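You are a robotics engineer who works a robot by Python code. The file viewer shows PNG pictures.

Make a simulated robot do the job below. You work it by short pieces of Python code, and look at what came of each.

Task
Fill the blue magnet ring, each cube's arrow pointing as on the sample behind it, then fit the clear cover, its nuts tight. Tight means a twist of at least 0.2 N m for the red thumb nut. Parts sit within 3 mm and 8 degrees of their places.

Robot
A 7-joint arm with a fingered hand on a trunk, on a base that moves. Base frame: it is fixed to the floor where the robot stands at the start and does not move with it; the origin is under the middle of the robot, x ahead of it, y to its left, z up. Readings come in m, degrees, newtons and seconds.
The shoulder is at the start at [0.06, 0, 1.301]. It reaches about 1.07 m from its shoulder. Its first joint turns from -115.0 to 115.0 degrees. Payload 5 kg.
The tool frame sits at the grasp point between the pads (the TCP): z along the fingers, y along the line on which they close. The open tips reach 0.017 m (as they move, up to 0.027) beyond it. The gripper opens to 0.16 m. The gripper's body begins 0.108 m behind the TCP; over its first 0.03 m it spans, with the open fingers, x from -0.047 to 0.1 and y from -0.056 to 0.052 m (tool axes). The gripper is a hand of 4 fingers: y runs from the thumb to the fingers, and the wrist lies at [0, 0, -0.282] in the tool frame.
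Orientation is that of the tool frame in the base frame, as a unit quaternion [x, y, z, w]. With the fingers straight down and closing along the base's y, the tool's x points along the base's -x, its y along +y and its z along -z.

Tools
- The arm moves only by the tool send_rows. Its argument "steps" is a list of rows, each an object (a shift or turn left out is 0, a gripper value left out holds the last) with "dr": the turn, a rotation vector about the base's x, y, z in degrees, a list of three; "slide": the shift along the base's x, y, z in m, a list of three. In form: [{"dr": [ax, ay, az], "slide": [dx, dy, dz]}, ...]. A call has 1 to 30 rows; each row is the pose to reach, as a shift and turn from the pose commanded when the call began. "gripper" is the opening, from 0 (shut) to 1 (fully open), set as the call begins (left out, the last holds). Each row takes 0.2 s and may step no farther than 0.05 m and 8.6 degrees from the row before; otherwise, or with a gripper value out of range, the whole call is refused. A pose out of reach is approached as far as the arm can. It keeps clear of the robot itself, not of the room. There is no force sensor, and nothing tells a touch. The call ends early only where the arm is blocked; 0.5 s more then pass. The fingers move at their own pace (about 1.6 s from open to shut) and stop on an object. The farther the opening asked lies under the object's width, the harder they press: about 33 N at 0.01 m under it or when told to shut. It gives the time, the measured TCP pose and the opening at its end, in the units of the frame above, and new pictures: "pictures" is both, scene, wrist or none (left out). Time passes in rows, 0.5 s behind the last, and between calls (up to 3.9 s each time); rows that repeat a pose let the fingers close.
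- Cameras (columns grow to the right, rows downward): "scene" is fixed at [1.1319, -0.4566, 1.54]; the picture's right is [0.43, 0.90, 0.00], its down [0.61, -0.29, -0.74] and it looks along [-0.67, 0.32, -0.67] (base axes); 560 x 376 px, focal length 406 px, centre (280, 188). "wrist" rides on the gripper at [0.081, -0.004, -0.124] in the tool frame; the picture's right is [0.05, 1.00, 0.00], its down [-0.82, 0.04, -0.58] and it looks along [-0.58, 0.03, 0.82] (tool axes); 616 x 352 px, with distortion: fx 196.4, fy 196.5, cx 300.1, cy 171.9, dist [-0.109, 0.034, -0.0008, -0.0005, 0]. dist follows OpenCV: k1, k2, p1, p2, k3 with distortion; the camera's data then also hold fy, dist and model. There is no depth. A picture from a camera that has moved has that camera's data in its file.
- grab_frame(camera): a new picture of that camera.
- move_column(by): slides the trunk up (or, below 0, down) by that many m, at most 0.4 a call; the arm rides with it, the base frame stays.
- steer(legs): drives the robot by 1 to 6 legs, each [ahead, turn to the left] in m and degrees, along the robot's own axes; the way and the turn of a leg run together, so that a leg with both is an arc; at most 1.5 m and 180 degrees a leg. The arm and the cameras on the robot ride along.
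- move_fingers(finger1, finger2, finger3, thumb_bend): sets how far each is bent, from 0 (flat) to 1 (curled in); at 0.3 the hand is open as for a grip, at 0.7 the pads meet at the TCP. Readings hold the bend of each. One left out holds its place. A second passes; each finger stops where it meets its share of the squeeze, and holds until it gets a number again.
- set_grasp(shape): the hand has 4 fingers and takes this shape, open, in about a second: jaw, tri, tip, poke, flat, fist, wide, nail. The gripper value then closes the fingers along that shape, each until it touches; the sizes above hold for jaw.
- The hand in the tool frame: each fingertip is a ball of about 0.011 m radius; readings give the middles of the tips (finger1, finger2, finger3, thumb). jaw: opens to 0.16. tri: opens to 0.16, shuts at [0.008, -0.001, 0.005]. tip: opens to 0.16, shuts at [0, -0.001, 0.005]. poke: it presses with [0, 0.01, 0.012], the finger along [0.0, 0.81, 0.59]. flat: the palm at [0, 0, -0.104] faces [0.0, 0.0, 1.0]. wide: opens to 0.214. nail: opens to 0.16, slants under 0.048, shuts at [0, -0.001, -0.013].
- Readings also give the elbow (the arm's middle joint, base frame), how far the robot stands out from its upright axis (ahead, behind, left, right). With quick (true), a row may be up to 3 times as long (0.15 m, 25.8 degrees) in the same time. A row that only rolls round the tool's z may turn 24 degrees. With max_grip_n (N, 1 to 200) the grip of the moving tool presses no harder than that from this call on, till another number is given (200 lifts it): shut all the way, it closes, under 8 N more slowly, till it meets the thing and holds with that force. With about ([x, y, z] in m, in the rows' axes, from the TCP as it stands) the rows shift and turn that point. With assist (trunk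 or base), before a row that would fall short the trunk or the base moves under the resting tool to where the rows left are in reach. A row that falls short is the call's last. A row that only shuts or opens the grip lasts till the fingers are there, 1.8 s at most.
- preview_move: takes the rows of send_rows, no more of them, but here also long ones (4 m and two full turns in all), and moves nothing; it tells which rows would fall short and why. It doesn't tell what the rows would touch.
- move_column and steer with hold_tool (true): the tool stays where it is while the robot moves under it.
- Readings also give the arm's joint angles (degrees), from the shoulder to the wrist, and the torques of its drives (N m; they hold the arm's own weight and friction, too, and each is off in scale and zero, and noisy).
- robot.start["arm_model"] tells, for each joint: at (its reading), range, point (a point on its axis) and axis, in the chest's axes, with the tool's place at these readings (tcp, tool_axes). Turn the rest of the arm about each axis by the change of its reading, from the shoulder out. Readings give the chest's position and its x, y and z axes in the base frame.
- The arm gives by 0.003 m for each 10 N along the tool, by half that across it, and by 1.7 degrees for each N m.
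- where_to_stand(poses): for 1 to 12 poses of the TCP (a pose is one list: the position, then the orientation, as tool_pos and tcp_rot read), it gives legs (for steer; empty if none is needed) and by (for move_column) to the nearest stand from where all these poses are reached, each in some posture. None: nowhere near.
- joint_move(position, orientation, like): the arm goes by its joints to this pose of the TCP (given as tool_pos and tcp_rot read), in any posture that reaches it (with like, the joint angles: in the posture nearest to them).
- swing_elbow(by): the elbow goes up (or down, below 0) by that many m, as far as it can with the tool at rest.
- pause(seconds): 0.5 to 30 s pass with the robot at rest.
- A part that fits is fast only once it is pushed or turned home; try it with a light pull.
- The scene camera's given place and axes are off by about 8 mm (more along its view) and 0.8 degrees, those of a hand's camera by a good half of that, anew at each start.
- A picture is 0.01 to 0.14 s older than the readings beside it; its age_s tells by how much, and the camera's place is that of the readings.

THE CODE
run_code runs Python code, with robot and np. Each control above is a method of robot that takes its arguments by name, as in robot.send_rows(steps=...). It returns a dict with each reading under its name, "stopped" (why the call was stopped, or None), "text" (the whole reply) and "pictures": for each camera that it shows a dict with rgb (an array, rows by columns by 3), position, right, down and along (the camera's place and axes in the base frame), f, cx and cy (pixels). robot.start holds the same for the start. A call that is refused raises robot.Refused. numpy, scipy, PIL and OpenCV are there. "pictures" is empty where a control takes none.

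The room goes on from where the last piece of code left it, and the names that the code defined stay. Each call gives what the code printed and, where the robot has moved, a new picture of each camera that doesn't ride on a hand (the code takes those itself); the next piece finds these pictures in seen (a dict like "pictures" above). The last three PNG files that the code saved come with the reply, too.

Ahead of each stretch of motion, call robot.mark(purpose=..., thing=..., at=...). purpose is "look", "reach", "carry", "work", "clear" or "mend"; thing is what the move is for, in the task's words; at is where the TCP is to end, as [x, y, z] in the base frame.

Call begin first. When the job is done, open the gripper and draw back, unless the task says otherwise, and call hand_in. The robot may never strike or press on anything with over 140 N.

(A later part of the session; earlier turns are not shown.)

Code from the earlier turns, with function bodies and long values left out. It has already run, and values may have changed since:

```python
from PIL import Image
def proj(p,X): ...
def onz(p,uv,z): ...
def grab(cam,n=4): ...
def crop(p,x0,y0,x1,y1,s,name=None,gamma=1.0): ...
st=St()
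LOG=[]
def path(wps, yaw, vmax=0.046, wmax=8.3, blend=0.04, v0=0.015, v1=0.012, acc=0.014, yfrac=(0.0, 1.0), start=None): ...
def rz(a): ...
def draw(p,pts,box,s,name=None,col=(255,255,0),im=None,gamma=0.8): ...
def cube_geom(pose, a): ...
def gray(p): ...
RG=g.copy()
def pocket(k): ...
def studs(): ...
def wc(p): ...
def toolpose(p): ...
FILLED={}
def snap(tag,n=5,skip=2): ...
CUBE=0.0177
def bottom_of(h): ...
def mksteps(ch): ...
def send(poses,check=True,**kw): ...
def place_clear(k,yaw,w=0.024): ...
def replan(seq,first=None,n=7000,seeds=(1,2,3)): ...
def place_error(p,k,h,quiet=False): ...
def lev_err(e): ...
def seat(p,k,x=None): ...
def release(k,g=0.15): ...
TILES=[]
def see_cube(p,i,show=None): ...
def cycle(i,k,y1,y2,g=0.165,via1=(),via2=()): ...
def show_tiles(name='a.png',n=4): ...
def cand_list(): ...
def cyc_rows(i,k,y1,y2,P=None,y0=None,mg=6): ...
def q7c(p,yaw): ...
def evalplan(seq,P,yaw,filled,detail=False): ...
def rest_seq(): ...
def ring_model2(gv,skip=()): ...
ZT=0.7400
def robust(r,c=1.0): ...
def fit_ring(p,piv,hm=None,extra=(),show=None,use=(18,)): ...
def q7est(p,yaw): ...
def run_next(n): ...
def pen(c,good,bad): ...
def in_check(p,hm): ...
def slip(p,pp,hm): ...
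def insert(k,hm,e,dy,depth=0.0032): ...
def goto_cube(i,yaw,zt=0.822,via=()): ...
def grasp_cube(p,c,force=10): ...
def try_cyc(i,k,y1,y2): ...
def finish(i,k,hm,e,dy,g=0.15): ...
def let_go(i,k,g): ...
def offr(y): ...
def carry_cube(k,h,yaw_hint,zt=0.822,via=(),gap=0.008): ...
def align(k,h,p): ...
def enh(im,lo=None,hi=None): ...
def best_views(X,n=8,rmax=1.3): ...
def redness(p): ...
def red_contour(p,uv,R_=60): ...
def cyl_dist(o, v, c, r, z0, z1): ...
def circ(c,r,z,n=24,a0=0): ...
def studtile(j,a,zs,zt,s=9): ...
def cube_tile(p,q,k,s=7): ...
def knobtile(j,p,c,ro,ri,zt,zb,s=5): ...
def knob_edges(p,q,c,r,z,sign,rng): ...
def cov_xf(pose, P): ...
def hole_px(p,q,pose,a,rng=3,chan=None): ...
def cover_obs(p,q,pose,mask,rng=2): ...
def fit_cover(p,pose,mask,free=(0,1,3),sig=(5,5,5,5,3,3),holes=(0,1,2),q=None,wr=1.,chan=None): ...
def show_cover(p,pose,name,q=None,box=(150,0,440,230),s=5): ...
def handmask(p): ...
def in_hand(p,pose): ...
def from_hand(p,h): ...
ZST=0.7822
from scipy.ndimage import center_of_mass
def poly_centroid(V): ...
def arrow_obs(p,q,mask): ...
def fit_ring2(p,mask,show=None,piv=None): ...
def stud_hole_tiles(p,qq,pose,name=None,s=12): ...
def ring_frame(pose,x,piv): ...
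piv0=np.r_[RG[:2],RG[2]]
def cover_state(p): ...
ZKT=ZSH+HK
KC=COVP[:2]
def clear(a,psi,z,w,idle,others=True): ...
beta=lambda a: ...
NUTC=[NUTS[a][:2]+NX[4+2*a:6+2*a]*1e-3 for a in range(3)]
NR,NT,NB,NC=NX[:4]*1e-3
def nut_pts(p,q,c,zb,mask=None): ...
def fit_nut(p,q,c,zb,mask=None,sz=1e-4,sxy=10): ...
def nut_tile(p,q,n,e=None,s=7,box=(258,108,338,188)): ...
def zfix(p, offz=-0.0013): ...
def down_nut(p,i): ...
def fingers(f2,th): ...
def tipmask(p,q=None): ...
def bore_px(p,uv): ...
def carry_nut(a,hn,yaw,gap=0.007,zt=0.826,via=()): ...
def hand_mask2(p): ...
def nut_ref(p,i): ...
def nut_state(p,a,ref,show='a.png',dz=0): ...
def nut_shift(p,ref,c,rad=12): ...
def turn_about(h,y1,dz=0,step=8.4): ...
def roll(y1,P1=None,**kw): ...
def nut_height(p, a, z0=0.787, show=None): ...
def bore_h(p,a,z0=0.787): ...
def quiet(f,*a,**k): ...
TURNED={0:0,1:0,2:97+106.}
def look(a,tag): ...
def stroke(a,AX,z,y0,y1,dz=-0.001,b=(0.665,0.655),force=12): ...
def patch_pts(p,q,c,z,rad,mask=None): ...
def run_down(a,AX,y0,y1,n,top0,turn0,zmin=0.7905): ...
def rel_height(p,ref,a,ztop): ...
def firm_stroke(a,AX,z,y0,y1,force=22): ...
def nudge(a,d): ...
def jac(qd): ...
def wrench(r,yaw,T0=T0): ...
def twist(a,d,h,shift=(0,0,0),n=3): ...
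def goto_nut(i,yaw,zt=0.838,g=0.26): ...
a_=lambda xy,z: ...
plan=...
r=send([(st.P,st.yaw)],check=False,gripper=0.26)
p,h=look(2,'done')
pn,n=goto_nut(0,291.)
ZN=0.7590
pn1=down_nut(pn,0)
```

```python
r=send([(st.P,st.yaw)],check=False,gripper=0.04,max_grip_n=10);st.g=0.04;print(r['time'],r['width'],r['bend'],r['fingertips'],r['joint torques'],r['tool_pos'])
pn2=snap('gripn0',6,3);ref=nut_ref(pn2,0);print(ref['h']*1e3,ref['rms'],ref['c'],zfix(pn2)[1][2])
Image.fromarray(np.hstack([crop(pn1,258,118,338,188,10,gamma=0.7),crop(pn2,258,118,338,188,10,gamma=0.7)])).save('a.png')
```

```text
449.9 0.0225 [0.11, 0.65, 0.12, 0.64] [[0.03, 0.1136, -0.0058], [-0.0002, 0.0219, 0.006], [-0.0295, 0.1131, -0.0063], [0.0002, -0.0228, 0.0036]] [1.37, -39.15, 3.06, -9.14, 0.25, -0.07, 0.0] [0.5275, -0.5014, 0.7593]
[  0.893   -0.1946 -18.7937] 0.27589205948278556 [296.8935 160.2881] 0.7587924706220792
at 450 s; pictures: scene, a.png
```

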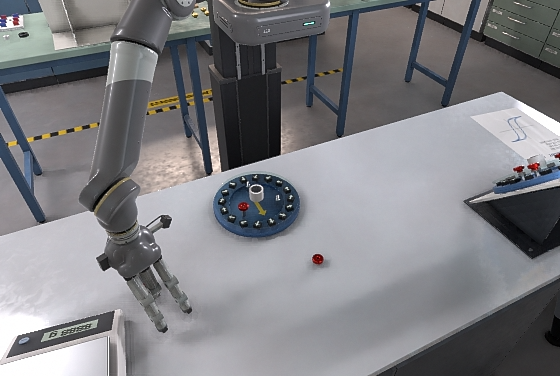

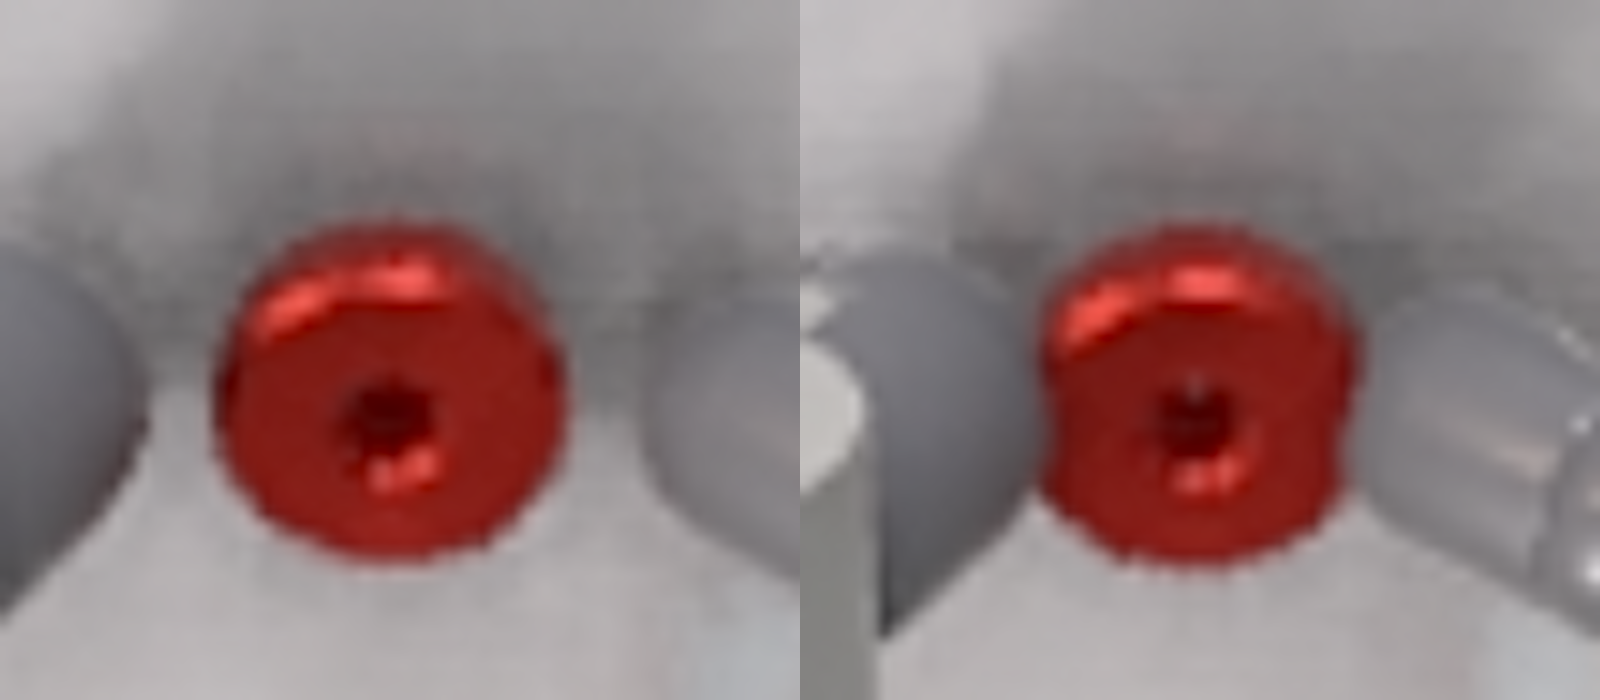

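```python
def bore_c(p,uv):
    G=gray(p);uv=np.array(uv,float)
    for it in range(3):
        u,v=int(round(uv[0])),int(round(uv[1]));s=G[v-8:v+9,u-8:u+9];yy,xx=np.mgrid[-8:9,-8:9];m=np.hypot(xx+u-uv[0],yy+v-uv[1])<7.5
        W=np.clip(np.median(s[m])*0.75-s,0,None)*m;c=center_of_mass(W);uv=np.array([c[1]+u-8,c[0]+v-8])
    return uv
ps1=carry_nut(1,ref['h'],204.)
e,h1=nut_state(ps1,1,ref);print('bore shift',bore_c(ps1,ref['c'])-bore_c(pn2,ref['c']),bore_c(pn2,ref['c'])-ref['c'])
print('silhouette',fit_nut(ps1,ps1['q'],studs()[1],ZST-e[2],tipmask(ps1,ps1['q']))[0][:2]-studs()[1],-e[:2])
crop(ps1,100,0,500,280,4,'b.png',gamma=0.8)
```

```text
t 453.7 q [37.1, 52.6, 3.5, 136.8, 19.3, -10.5, 17.2] [0.26, 0.65, 0.27, 0.65] [[0.0299, 0.0954, 0.0041], [-0.0002, 0.0219, 0.006], [-0.0305, 0.0958, 0.0043], [0.0002, -0.0228, 0.0036]] [1.58, -25.4, 0.81, 0.07, 0.1, -0.05, -0.01]
  ring [-0.05  1.66  1.59  0.05 -0.01 -0.06] sd [0.27 0.31 0.25 0.14 0.17 0.16] arrows 3 rms 0.30 rim 33
  hovs1: stud-nut (level mm) [-1.67 -1.58] gap 8.70 shift px [1.38 1.04] in hand [  1.7    1.04 -18.78] tcp [ 0.3137 -0.1663  0.8097] off [-1.5 -1.7  0.3] yaw 204.1
bore shift [0.3227 0.1493] [ 0.1399 -0.4447]
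silhouette [-0.0003 -0.0011] [-0.0009 -0.0021]
at 454 s; pictures: scene, a.png, b.png
```

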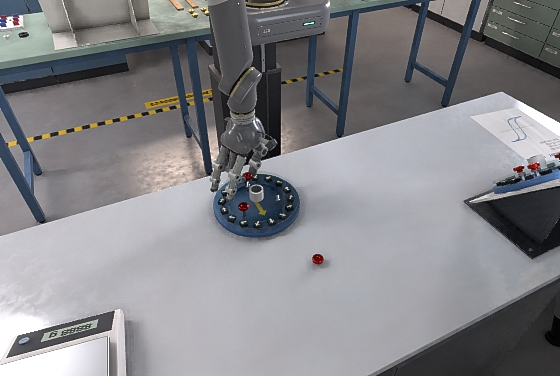

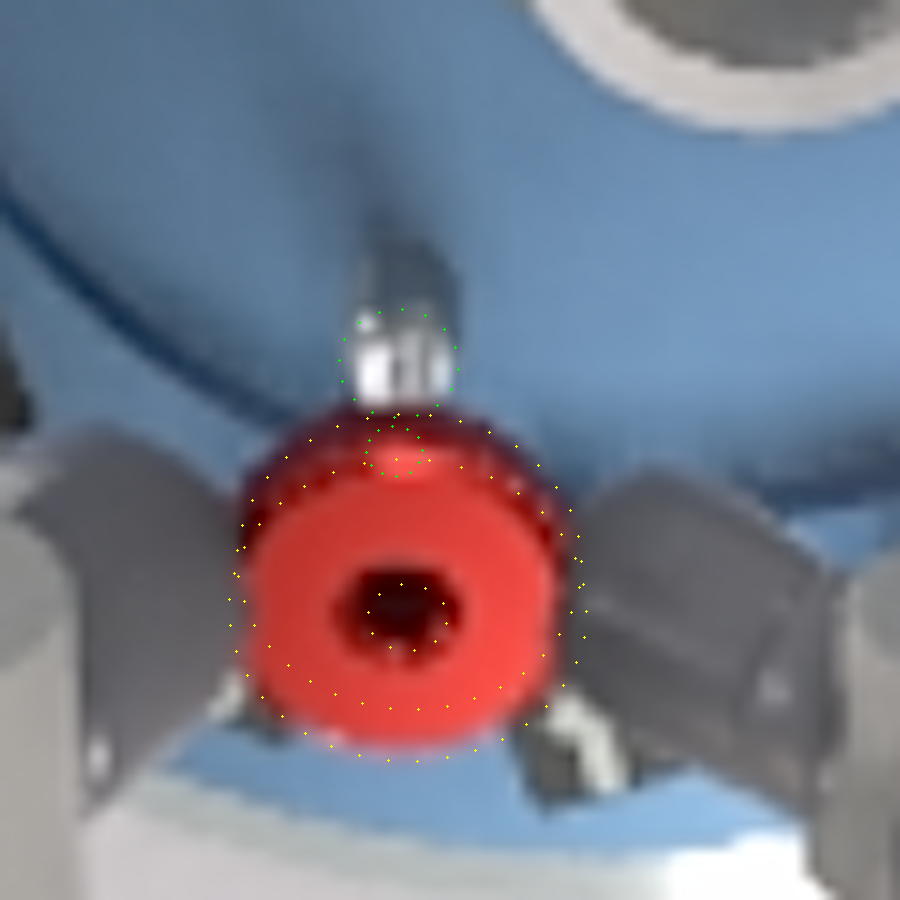

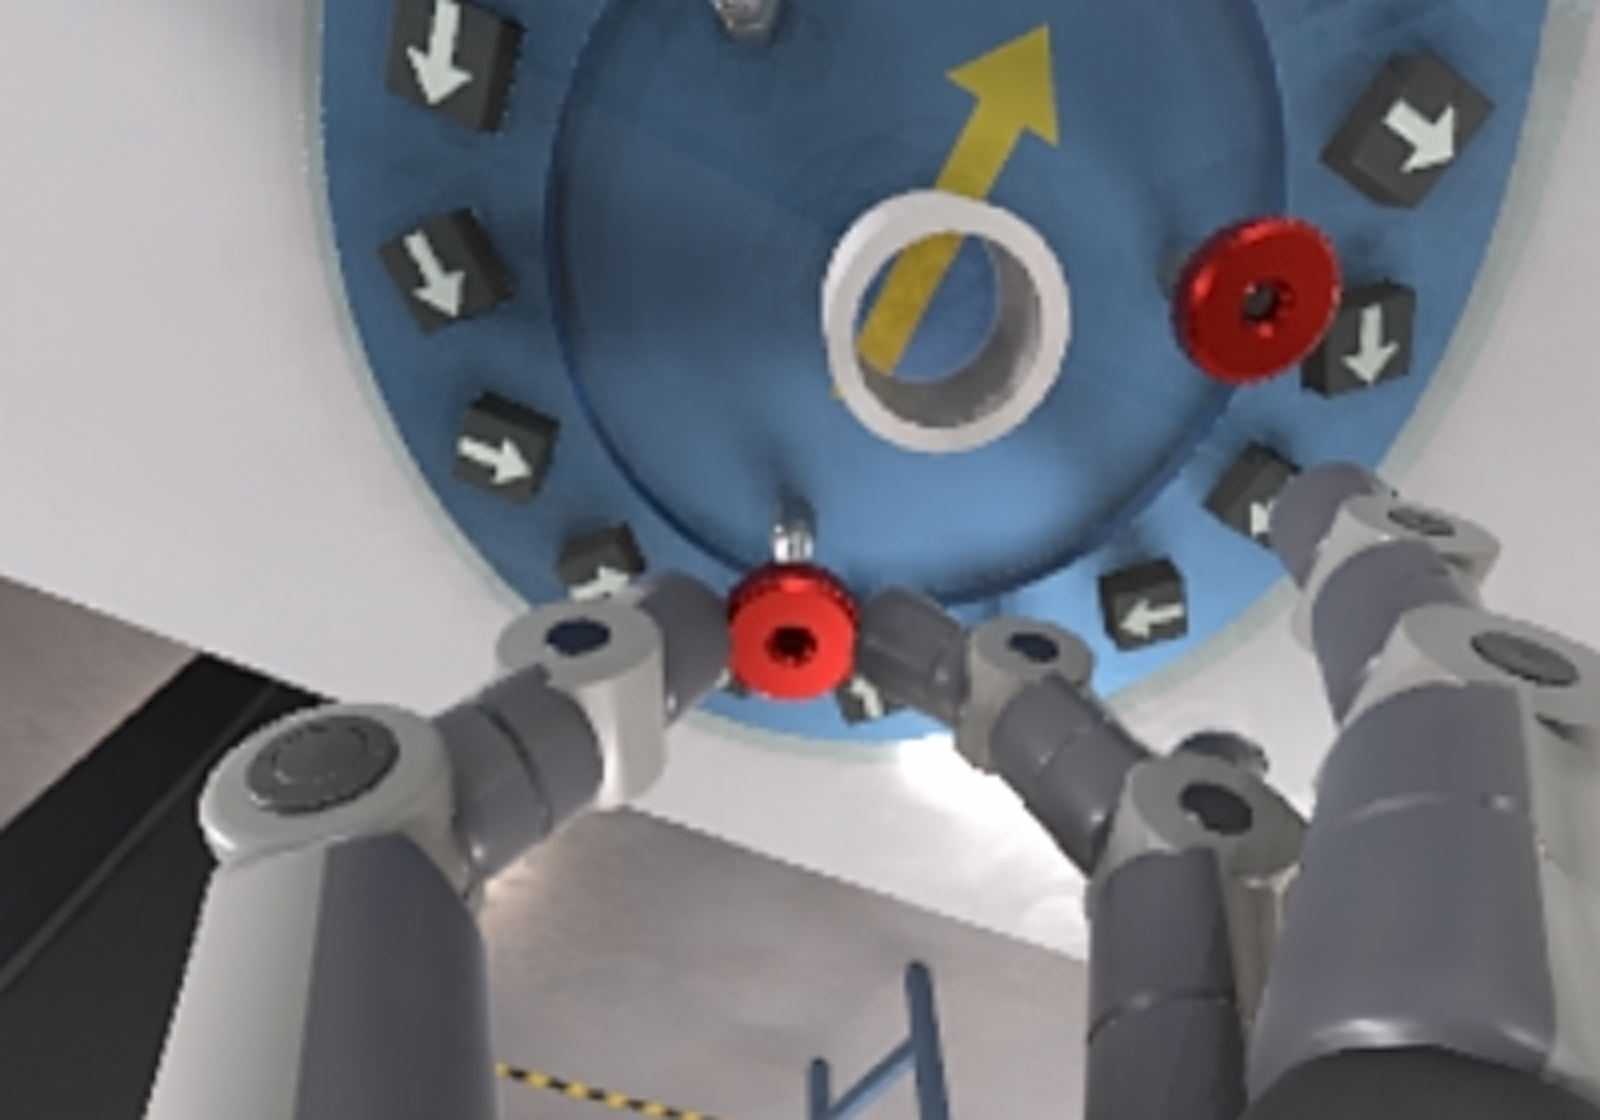

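```python
def nut_shift(p,refp,c,rad=12): return bore_c(p,c)-bore_c(refp,c)
e,h1=nut_state(ps1,1,ref)
t1=st.P+np.r_[rz(st.yaw)@[-0.0008,-0.0005],-0.0066]
r=send([(np.r_[t1[:2],st.P[2]-0.003],st.yaw),(t1+[0,0,0.0008],st.yaw),(t1,st.yaw)]);print(r['joint torques'])
ps2=snap('mouths1',8,3);e,h1=nut_state(ps2,1,ref)
```

```text
ring [-0.05  1.66  1.59  0.05 -0.01 -0.06] sd [0.27 0.31 0.25 0.14 0.17 0.16] arrows 3 rms 0.30 rim 33
  hovs1: stud-nut (level mm) [-0.91 -0.75] gap 8.70 shift px [0.32 0.15] in hand [  0.95   0.2  -18.79] tcp [ 0.3137 -0.1663  0.8097] off [-1.5 -1.7  0.3] yaw 204.1
[1.33, -25.6, 0.89, 0.43, 0.12, -0.06, -0.02]
  ring [ 0.53  0.61  1.82  0.03 -0.05 -0.07] sd [0.27 0.31 0.23 0.13 0.17 0.15] arrows 3 rms 0.31 rim 33
  mouths1: stud-nut (level mm) [0.02 0.05] gap 0.94 shift px [0.32 0.13] in hand [  0.94   0.08 -18.79] tcp [ 0.3142 -0.1652  0.8019] off [-1.6 -1.4 -0.9] yaw 204.1
at 455 s; pictures: scene, a.png
```

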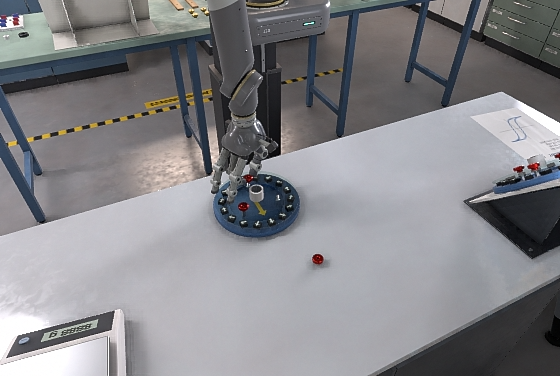

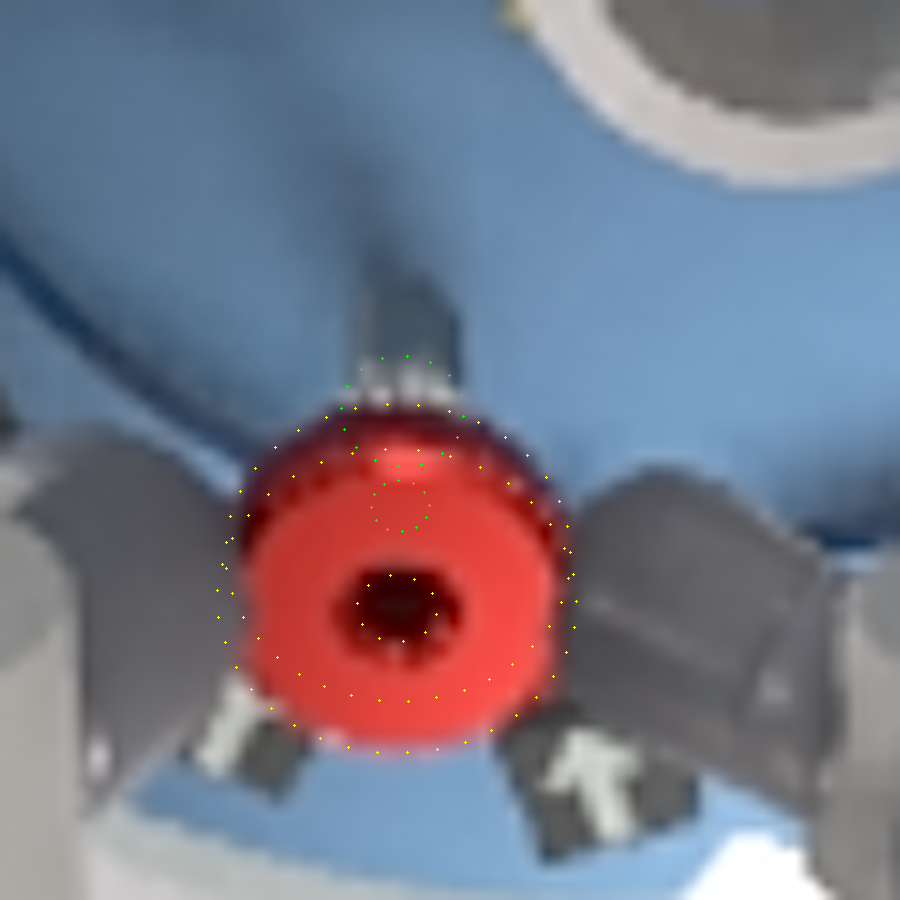

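```python
t1=st.P.copy();tq0=ps2['read']['joint torques'][1]
r=send([(t1+[0,0,-d],st.yaw) for d in(0.001,0.0026,0.004)]);print(r['joint torques'])
ps3=snap('ins1',6,3);e,h1=nut_state(ps3,1,ref)
sh=bore_c(ps3,ref['c'])-bore_c(ps2,ref['c'])
if np.abs(sh).max()<0.7 and e[2]>0.002 and r['joint torques'][1]-tq0<1.6:
    t1=st.P.copy();D=0.0086-e[2]+0.0012
    r=send([(t1+[0,0,-D*f],st.yaw) for f in(0.3,0.65,0.88,1)]);print(r['joint torques'])
    ps4=snap('ins1',6,3);e,h1=nut_state(ps4,1,ref);quiet(nut_height,ps4,1);print('bore z',bore_h(ps4,1))
```

```text
[1.46, -25.15, 1.02, 0.39, 0.22, -0.21, 0.06]
  ring [-0.12  0.59  0.23  0.    0.06 -0.09] sd [0.27 0.3  0.23 0.13 0.17 0.15] arrows 3 rms 0.29 rim 34
  ins1: stud-nut (level mm) [ 0.1  -0.17] gap -2.88 shift px [0.29 0.14] in hand [  0.93   0.06 -18.79] tcp [ 0.3144 -0.1654  0.7981] off [-1.4 -1.5 -0.7] yaw 204.1
[1.2, -23.71, 0.69, -0.05, 0.18, -0.27, 0.07]
  ring [-0.38 -0.27  1.16  0.04 -0.03 -0.04] sd [0.27 0.31 0.23 0.13 0.17 0.15] arrows 3 rms 0.38 rim 32
  ins1: stud-nut (level mm) [0.05 0.06] gap -8.41 shift px [-0.19  0.35] in hand [  1.16  -0.32 -18.79] tcp [ 0.3146 -0.1654  0.7926] off [-1.2 -1.6  0.7] yaw 204.1
bore z (np.float64(0.7879), array([ 0.0535, -0.0223]))
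at 456 s; pictures: scene, a.png
```

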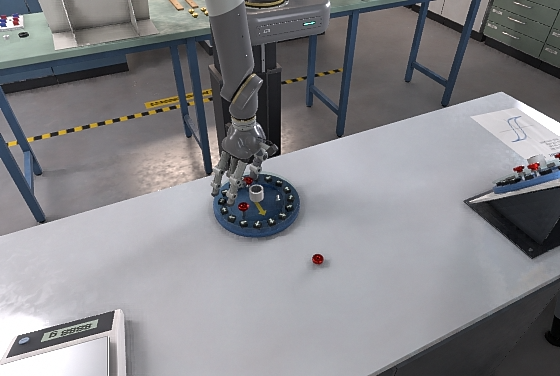

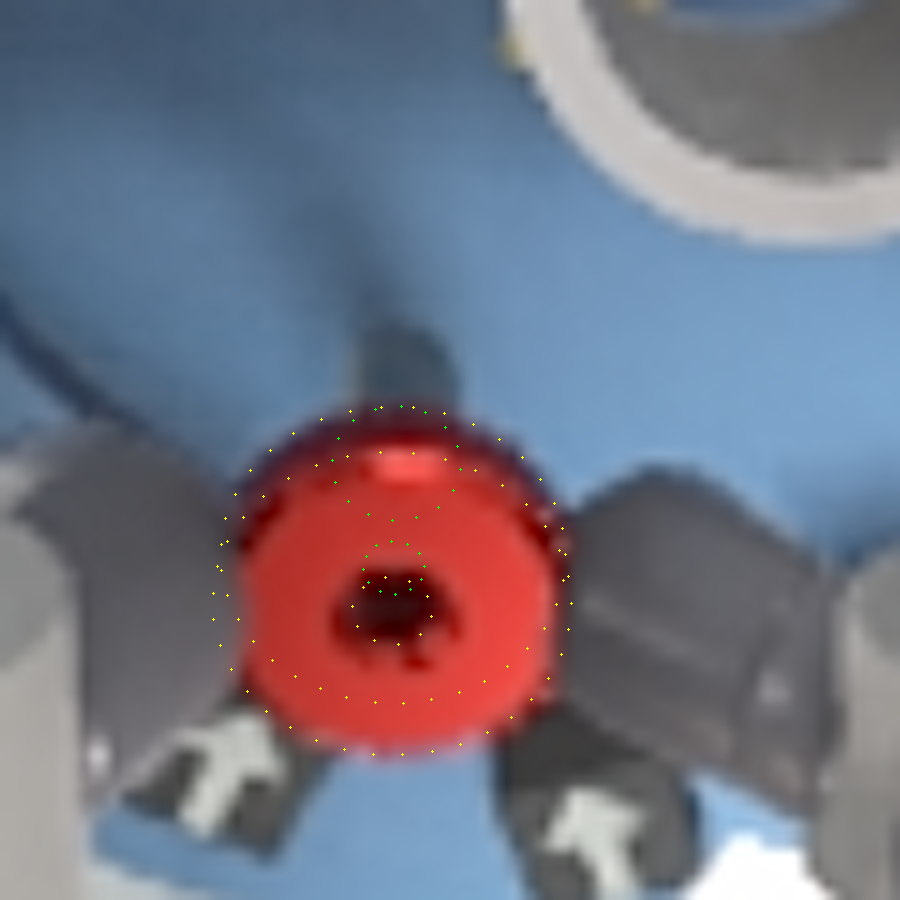

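```python
def run_stroke(a,AX,z,y0,y1,force=12):
    fingers(0.603,0.612);roll(y0,np.r_[AX[:2],z]);p0_,h0=look(a,'back')
    n=int(np.ceil(abs(y1-y0)/22.5))+1;w=np.ones(n);w[0]=w[-1]=0.5;u=np.cumsum(w)/w.sum()
    r=send([(st.P,y0)]*3+[(st.P,y0+(y1-y0)*f) for f in u],gripper=0.0,max_grip_n=force);TURNED[a]+=y0-y1;p,h=look(a,'turn');return p0_,p
robot.mark(purpose='work',thing='red thumb nut (screw it down clockwise)',at=[float(studs()[1][0]),float(studs()[1][1]),0.79])
AX=st.P[:2].copy();print((AX-studs()[1])*1e3);TILES.clear()
r=roll(130.);TURNED[1]=74;pt,h=look(1,'turn');REFT=pt;T1=[]
for it in range(2):
    pb,pt=run_stroke(1,AX,0.7930,231.,130.);T1.append(pb);print('   rel',rel_height(pt,REFT,1,0.788),pt['read']['bend'],pt['read']['joint angles'])
Image.fromarray(np.hstack([crop(pb,200,50,470,230,3.3,gamma=.8),crop(pt,170,50,440,230,3.3,gamma=.8)])).save('a.png')
```

```text
[2.5138 1.7994]
turn t 457.8 turned 74: top 787.1 bore 788.5 | tcp-stud [ 1.3 -0.7] z 791.7 tips 0.0219 -0.0228 tq [0.9, -24.23, 3.23, -0.34, 0.03, -0.11, 0.05]
back t 460.6 turned 74: top 788.8 bore 788.0 | tcp-stud [1.2 0.5] z 791.4 tips 0.0318 -0.0306 tq [0.82, -25.14, -0.3, 0.21, 0.2, -0.1, 0.09]
turn t 463.7 turned 175: top 786.8 bore 788.9 | tcp-stud [ 1.3 -0.3] z 791.2 tips 0.0212 -0.0235 tq [1.69, -25.11, 2.93, -0.01, 0.0, -0.28, 0.02]
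   rel -0.15133488653958038 [0.27, 0.65, 0.26, 0.65] [48.6, 57.4, 14.0, 135.4, 50.7, -19.3, 59.5]
back t 466.6 turned 175: top 788.4 bore 788.2 | tcp-stud [0.8 0.5] z 792.1 tips 0.0316 -0.0316 tq [1.15, -25.55, 0.16, -0.06, 0.27, -0.08, 0.07]
turn t 468.9 turned 276: top 787.1 bore 788.3 | tcp-stud [ 1.7 -1. ] z 791.9 tips 0.0205 -0.0231 tq [1.53, -25.16, 2.97, 0.87, 0.14, -0.01, 0.09]
   rel -0.4925092779120685 [0.2, 0.65, 0.22, 0.64] [49.6, 57.5, 14.7, 135.4, 51.5, -19.7, 58.3]
at 469 s; pictures: scene, a.png
```

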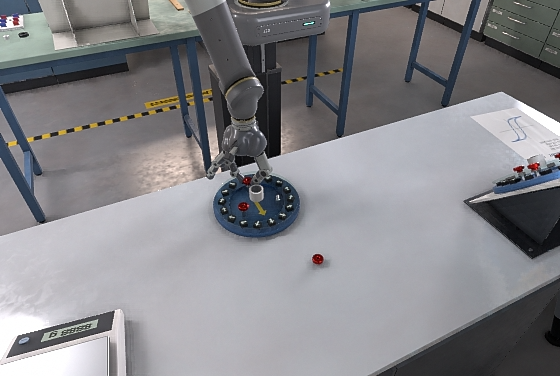

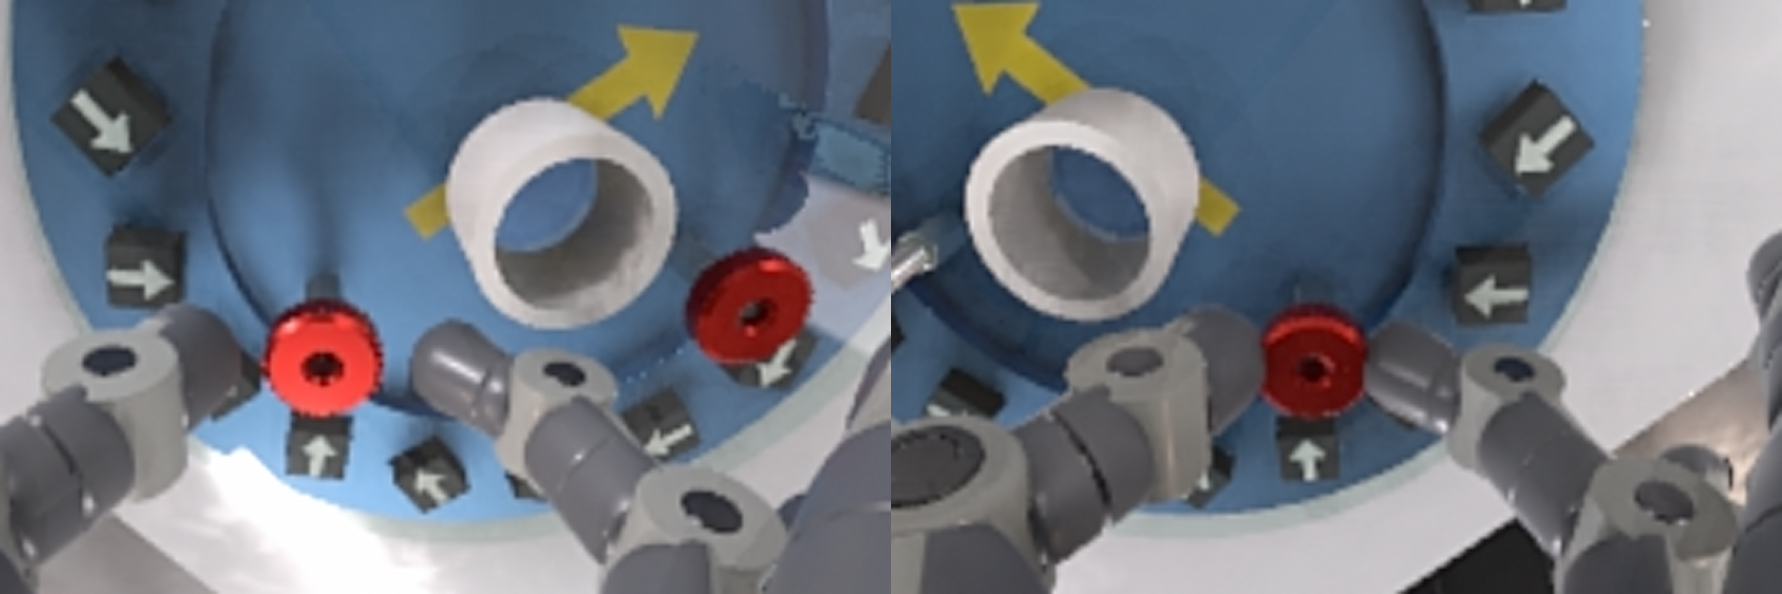

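```python
def run_stroke(a,AX,z,y0,y1,force=12):
    fingers(0.603,0.612);roll(y0,np.r_[AX[:2],z]);p0_,h0=quiet(look,a,'back')
    n=int(np.ceil(abs(y1-y0)/22.5))+1;w=np.ones(n);w[0]=w[-1]=0.5;u=np.cumsum(w)/w.sum()
    r=send([(st.P,y0-d) for d in(0.3,0.7,1.5)]+[(st.P,y0-1.5+(y1-y0+1.5)*f) for f in u],gripper=0.0,max_grip_n=force);TURNED[a]+=y0-y1;p,h=look(a,'turn');return p0_,p
def run_many(a,AX,y0,y1,n,REFT,force=12):
    for it in range(n):
        top=0.7883-TURNED[a]/360*0.001;pb,pt=run_stroke(a,AX,max(0.7914,top+0.0048),y0,y1,force);r=pt['read'];dt=r['time']-pb['read']['time'];gap=r['fingertips'][1][1]-r['fingertips'][3][1]
        print('   rel %.2f dt %.1f gap %.1f'%(rel_height(pt,REFT,a,0.788),dt,gap*1e3),r['bend'],'back off',np.round((pb['Pr'][:2]-studs()[a])*1e3,1))
        if r['joint torques'][6]>0.17 or gap>0.0475 or dt>2.8 or np.linalg.norm(pt['Pr'][:2]-studs()[a])>0.003: print('STOP');break
    Image.fromarray(np.hstack([crop(pb,200,50,470,230,3.3,gamma=.8),crop(pt,170,50,440,230,3.3,gamma=.8)])).save('a.png');TILES.clear()
AX=AX+[-0.0006,0]
run_many(1,AX,231.,130.,6,REFT)
```

```text
turn t 474.2 turned 377: top 786.7 bore 788.5 | tcp-stud [ 1.9 -0.3] z 790.5 tips 0.0217 -0.0223 tq [1.5, -24.89, 2.56, 0.74, 0.05, -0.05, 0.05]
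   rel -0.66 dt 2.3 gap 44.0 [0.26, 0.65, 0.22, 0.65] back off [0.4 1.1]
turn t 479.4 turned 478: top 786.3 bore 788.3 | tcp-stud [ 1.4 -0.8] z 790.5 tips 0.0203 -0.0233 tq [1.83, -23.95, 2.21, 2.46, 0.37, 0.21, 0.08]
   rel -0.90 dt 2.2 gap 43.6 [0.25, 0.65, 0.25, 0.65] back off [1.1 1.5]
turn t 485.1 turned 579: top 786.3 bore 787.9 | tcp-stud [ 1.4 -0.8] z 790.6 tips 0.0207 -0.0225 tq [1.03, -25.19, 2.88, 1.13, 0.18, 0.15, 0.03]
   rel -1.40 dt 2.7 gap 43.2 [0.19, 0.65, 0.27, 0.64] back off [0.7 0.3]
Traceback (most recent call last):
  File "code131", line 3, in quiet
    with contextlib.redirect_stdout(io.StringIO()): return f(*a,**k)
                                                           ~^^^^^^^^
  File "code128", line 10, in nut_height
    n,rms,e=fit_nut(p,q,studs()[a],z0-NT,tipmask(p,q));d=rz(-y)@(n[:2]-studs()[a]);v=np.r_[n[:2],n[2]+0.011]-q['position'];k=(rz(-y)@v[:2])[0]/-v[2]
            ~~~~~~~^^^^^^^^^^^^^^^^^^^^^^^^^^^^^^^^^^^
  File "code114", line 8, in fit_nut
    e=nut_pts(p,q,c,zb,mask);v=ray(q,e);o_=q['position']
  File "code114", line 4, in nut_pts
    if e is None: raise RuntimeError('no nut in view')
                  ^^^^^^^^^^^^^^^^^^^^^^^^^^^^^^^^^^^^
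RuntimeError: no nut in view
at 490 s; pictures: scene
```

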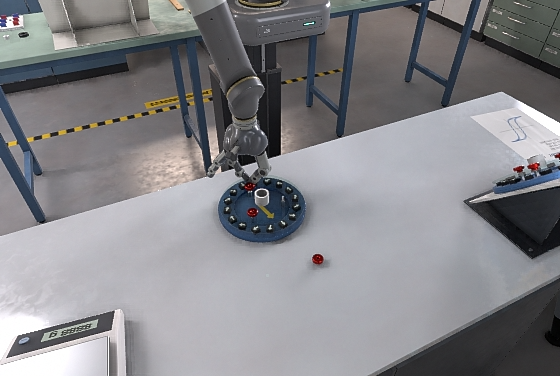

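```python
print(st.last['text']);print(st.P,st.yaw,TURNED)
for p in LOG[-4:]: print(p['tag'],p['read']['time'],p['cmd'],p['read']['bend'],p['read']['joint angles'],p['read']['joint torques'],p['read']['tool_pos'])
Image.fromarray(np.vstack([crop(LOG[-2],0,0,616,300,2.6,gamma=.8),crop(LOG[-1],0,0,616,300,2.6,gamma=.8)])).save('a.png')
S=grab('scene',8);crop(S,195,140,320,250,10,'b.png',gamma=0.7)
```

```text
time: 490.4
tool_pos: [0.3135, -0.1592, 0.7924]
tcp_rot: [0.907, -0.422, -0.002, -0.005]
width: 0.0054
shape: tip
bend: [0.09, 0.71, 0.09, 0.69]
fingertips: [[0.0299, 0.1158, -0.007], [0.0002, 0.0085, 0.0036], [-0.0292, 0.1162, -0.0073], [-0.0004, -0.013, 0.0036]]
joint angles: [49.9, 57.6, 15.0, 136.0, 50.4, -19.9, 59.2]
joint torques: [2.94, -29.5, 1.27, -4.47, -0.03, -2.06, 0.22]
elbow: [0.2922, -0.2612, 1.4561]
joints allow a turn about the tool's z of: [140.0, -360.0]
trunk travel left (down, up): [-0.89, 0.1]
robot x, y, heading: [0.0014, -0.0029, 0.1]
stands out: [0.393, 0.302, 0.345, 0.345]
chest position: [-0.0003, 0.0006, 1.2804]
chest axes: [[1.0, 0.0003, 0.0002], [-0.0003, 1.0, -0.0005], [-0.0002, 0.0005, 1.0]]
[ 0.3152 -0.1638  0.7915] 130.0 {0: 0, 1: 680.0, 2: 1882.0}
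back 482.4 (array([ 0.3152, -0.1638,  0.7918]), 231.0) [0.0, 0.6, 0.0, 0.6] [33.7, 55.7, 0.7, 135.2, 5.9, -12.1, 5.6] [0.65, -25.68, 0.32, -0.27, 0.22, -0.06, 0.02] [0.3145, -0.1645, 0.7914]
turn 485.1 (array([ 0.3152, -0.1638,  0.7918]), 130.0) [0.19, 0.65, 0.27, 0.64] [50.2, 57.7, 15.1, 135.4, 51.5, -19.8, 57.7] [1.03, -25.19, 2.88, 1.13, 0.18, 0.15, 0.03] [0.3149, -0.1642, 0.7913]
back 488.1 (array([ 0.3152, -0.1638,  0.7915]), 231.0) [0.25, 0.6, 0.0, 0.61] [33.5, 55.8, 0.4, 135.2, 6.9, -11.9, 5.8] [-3.42, -26.31, 5.71, 0.37, -1.16, -0.63, -0.68] [0.3128, -0.167, 0.7917]
turn 490.4 (array([ 0.3152, -0.1638,  0.7915]), 130.0) [0.09, 0.71, 0.09, 0.69] [49.9, 57.6, 15.0, 136.0, 50.4, -19.9, 59.2] [2.94, -29.5, 1.27, -4.47, -0.03, -2.06, 0.22] [0.3135, -0.1592, 0.7924]
at 490 s; pictures: a.png, b.png
```

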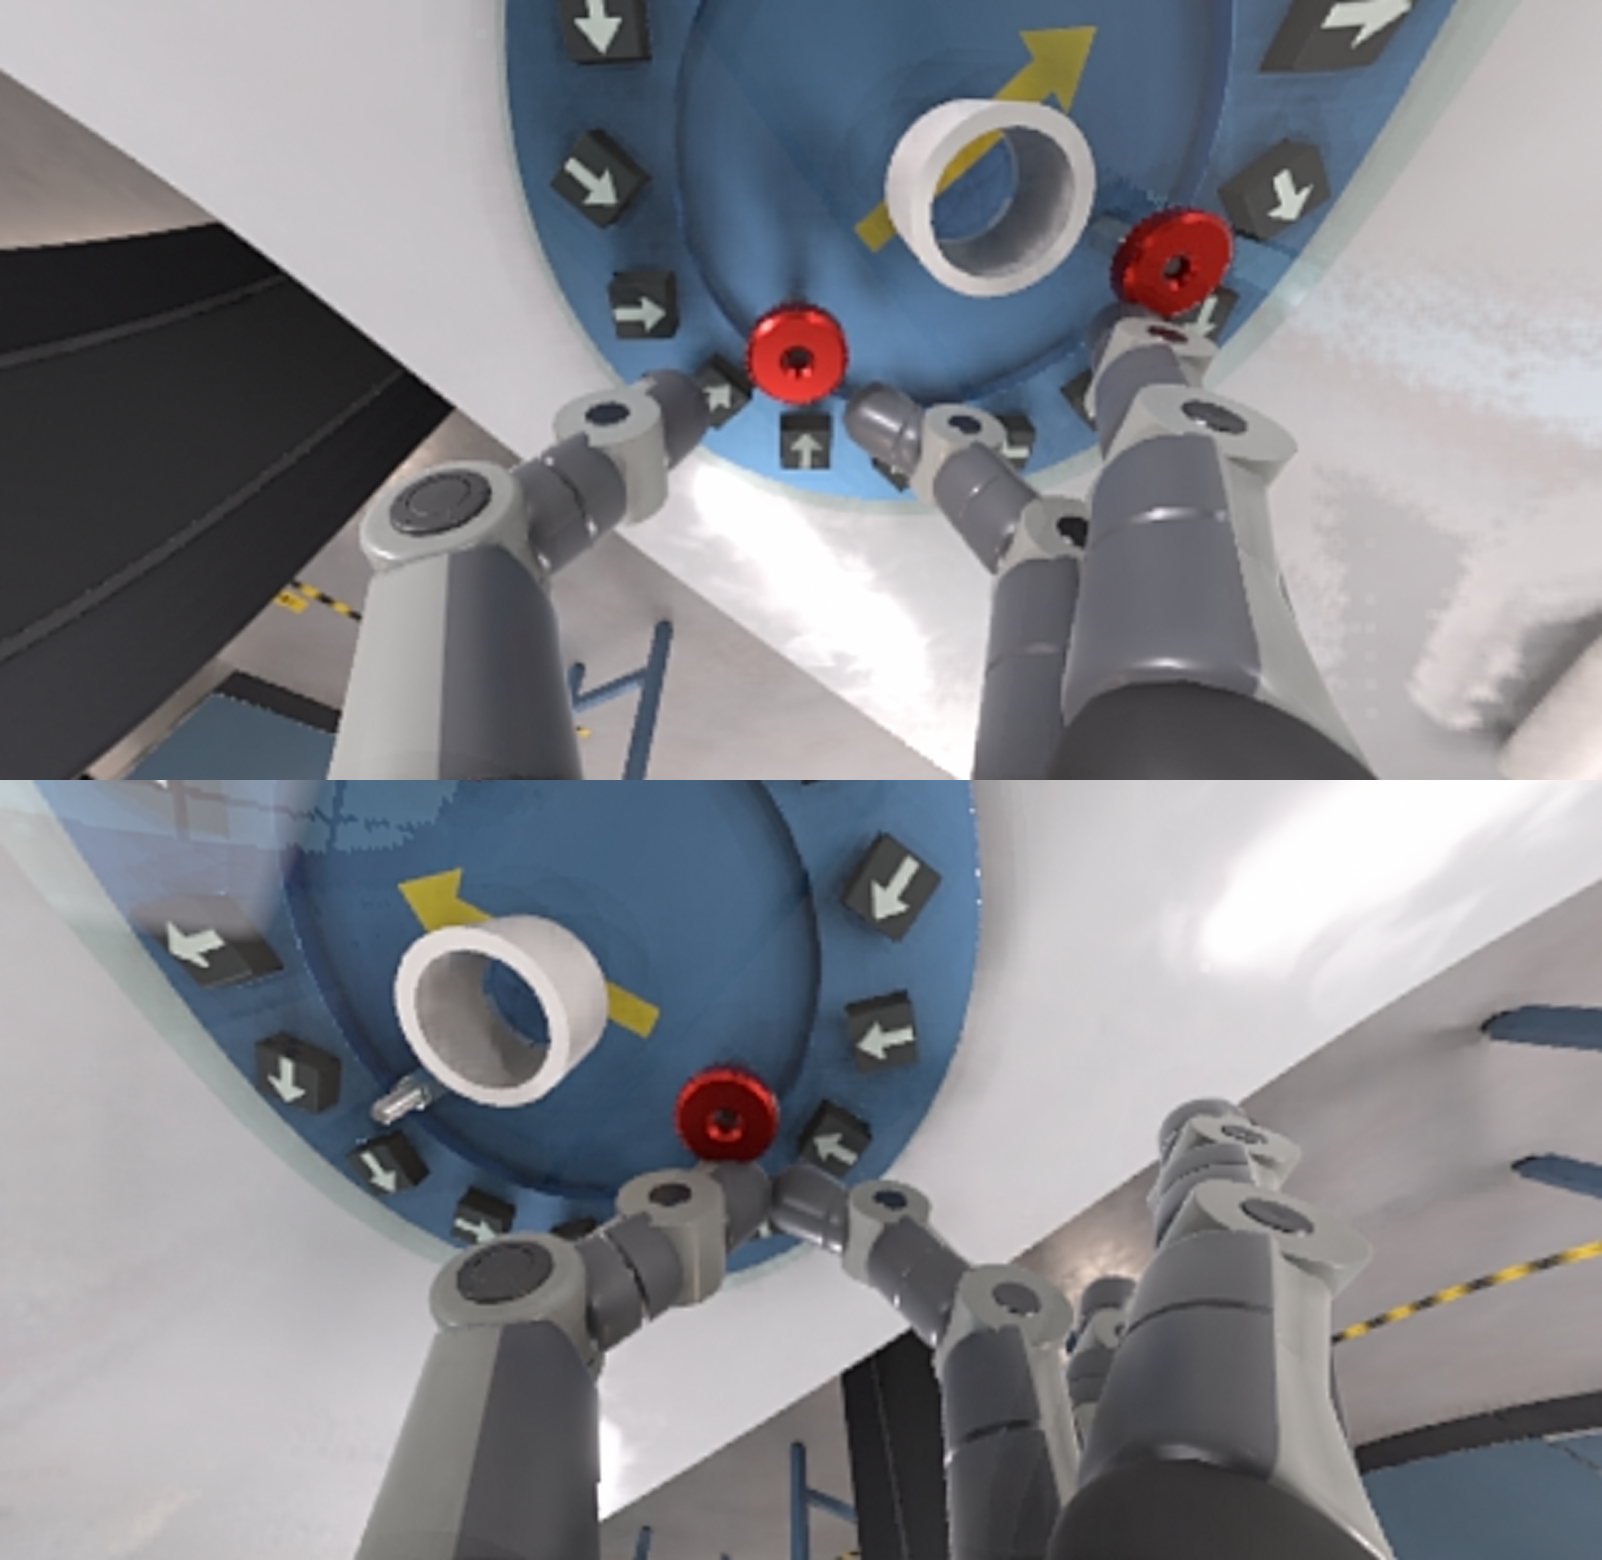

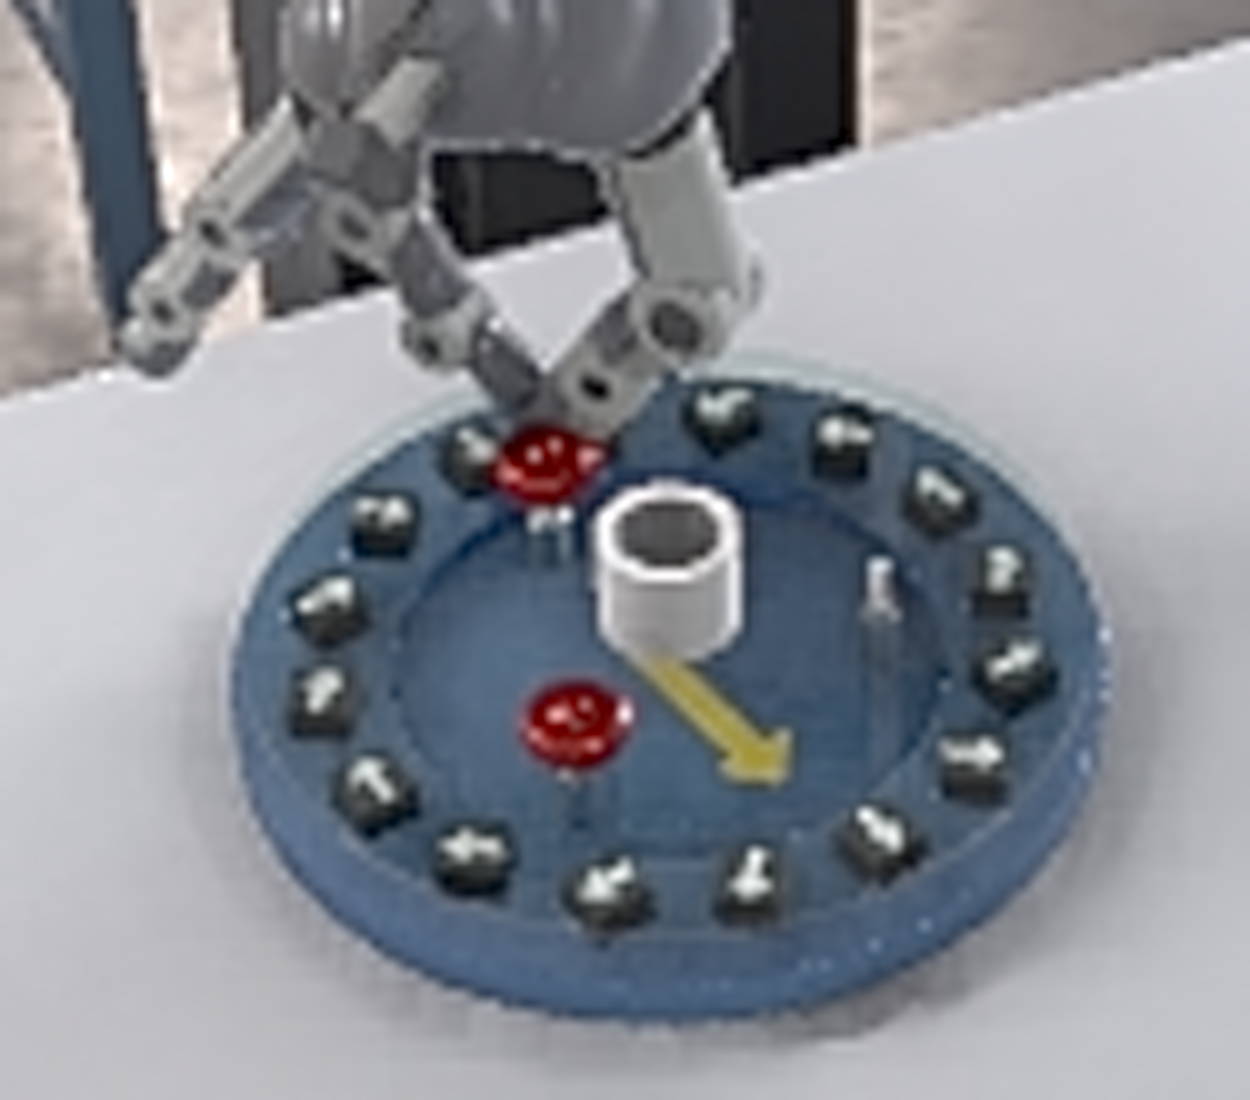

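```python
RG0=RG.copy();KC0=KC.copy()
def set_ring(c,yaw):
    global RG,KC,piv0
    RG=RG.copy();RG[:2]=c;RG[3]=yaw;KC=RG[:2]+rz(yaw-RG0[3])@(KC0-RG0[:2]);piv0=np.r_[RG[:2],RG[2]]
    for k in range(16): FILLED[k]=np.r_[pocket(k),RG[2]+0.001,RG[3]+45*k]
pm=snap('mishap',8,2);q=wc(pm)
kn=onz(q,[[492/2.6,(1015-780)/2.6]],ZKT)[0];nt=onz(q,[[726/2.6,(1121-780)/2.6]],0.7866)[0];sd=onz(q,[[380/2.6,(1112-780)/2.6]],ZST)[0];print(kn,nt,sd,np.linalg.norm(kn[:2]-nt[:2]),np.linalg.norm(sd[:2]-nt[:2]))
d=sd[:2]-nt[:2];yw=np.degrees(np.arctan2(d[1],d[0]))-30;c=nt[:2]+rz(yw)@[0.0585,0]-[0.0010,0.0003];print(c,yw)
set_ring(c,yw)
for it in range(3):
    x,qq=fit_ring2(pm,hand_mask2(pm));set_ring(RG[:2]+(x[:2]-[1.0,0.3])*1e-3,RG[3]+x[3])
print(RG,'moved',(RG[:2]-RG0[:2])*1e3,RG[3]-RG0[3]);x,qq=fit_ring2(pm,hand_mask2(pm))
pts=np.concatenate([proj(qq,cube_geom(FILLED[k],CUBE)[1]) for k in range(3,15)]+[proj(qq,circ(KC,0.019,ZKT)),proj(qq,circ(studs()[1],NR,0.7866)),proj(qq,circ(studs()[0],0.0024,ZST,8))])
draw(pm,pts,(40,0,420,220),4.2,'a.png');print(np.round(wrench(st.last,st.yaw),2),rz(-st.yaw)@(studs()[1]-toolpose(pm)[0][:2])*1e3)
```

```text
[ 0.3927 -0.1584  0.8006] [ 0.3355 -0.1678  0.7866] [ 0.4112 -0.1006  0.7822] 0.057906371403804335 0.10116182572741614
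[ 0.3918 -0.1563] 11.605497286640336
  ring [ 1.23  0.45  0.73  0.23  0.09 -0.03] sd [0.34 0.29 0.25 0.25 0.18 0.17] arrows 2 rms 0.26 rim 28
  ring [ 1.03  0.24  0.8   0.01  0.07 -0.04] sd [0.34 0.3  0.25 0.25 0.18 0.17] arrows 2 rms 0.20 rim 28
  ring [ 1.    0.3   0.79  0.    0.07 -0.04] sd [0.34 0.3  0.25 0.25 0.18 0.17] arrows 2 rms 0.20 rim 28
[ 0.3921 -0.1562  0.7549 11.8526  0.0952  0.019   0.12    0.0762] moved [20.3271  8.3762] 10.838511583690947
  ring [ 1.    0.3   0.8   0.    0.07 -0.04] sd [0.34 0.3  0.25 0.25 0.18 0.17] arrows 2 rms 0.20 rim 28
[-5.13  1.49  1.43  0.12] [-21.342 -12.768]
at 490 s; pictures: a.png
```

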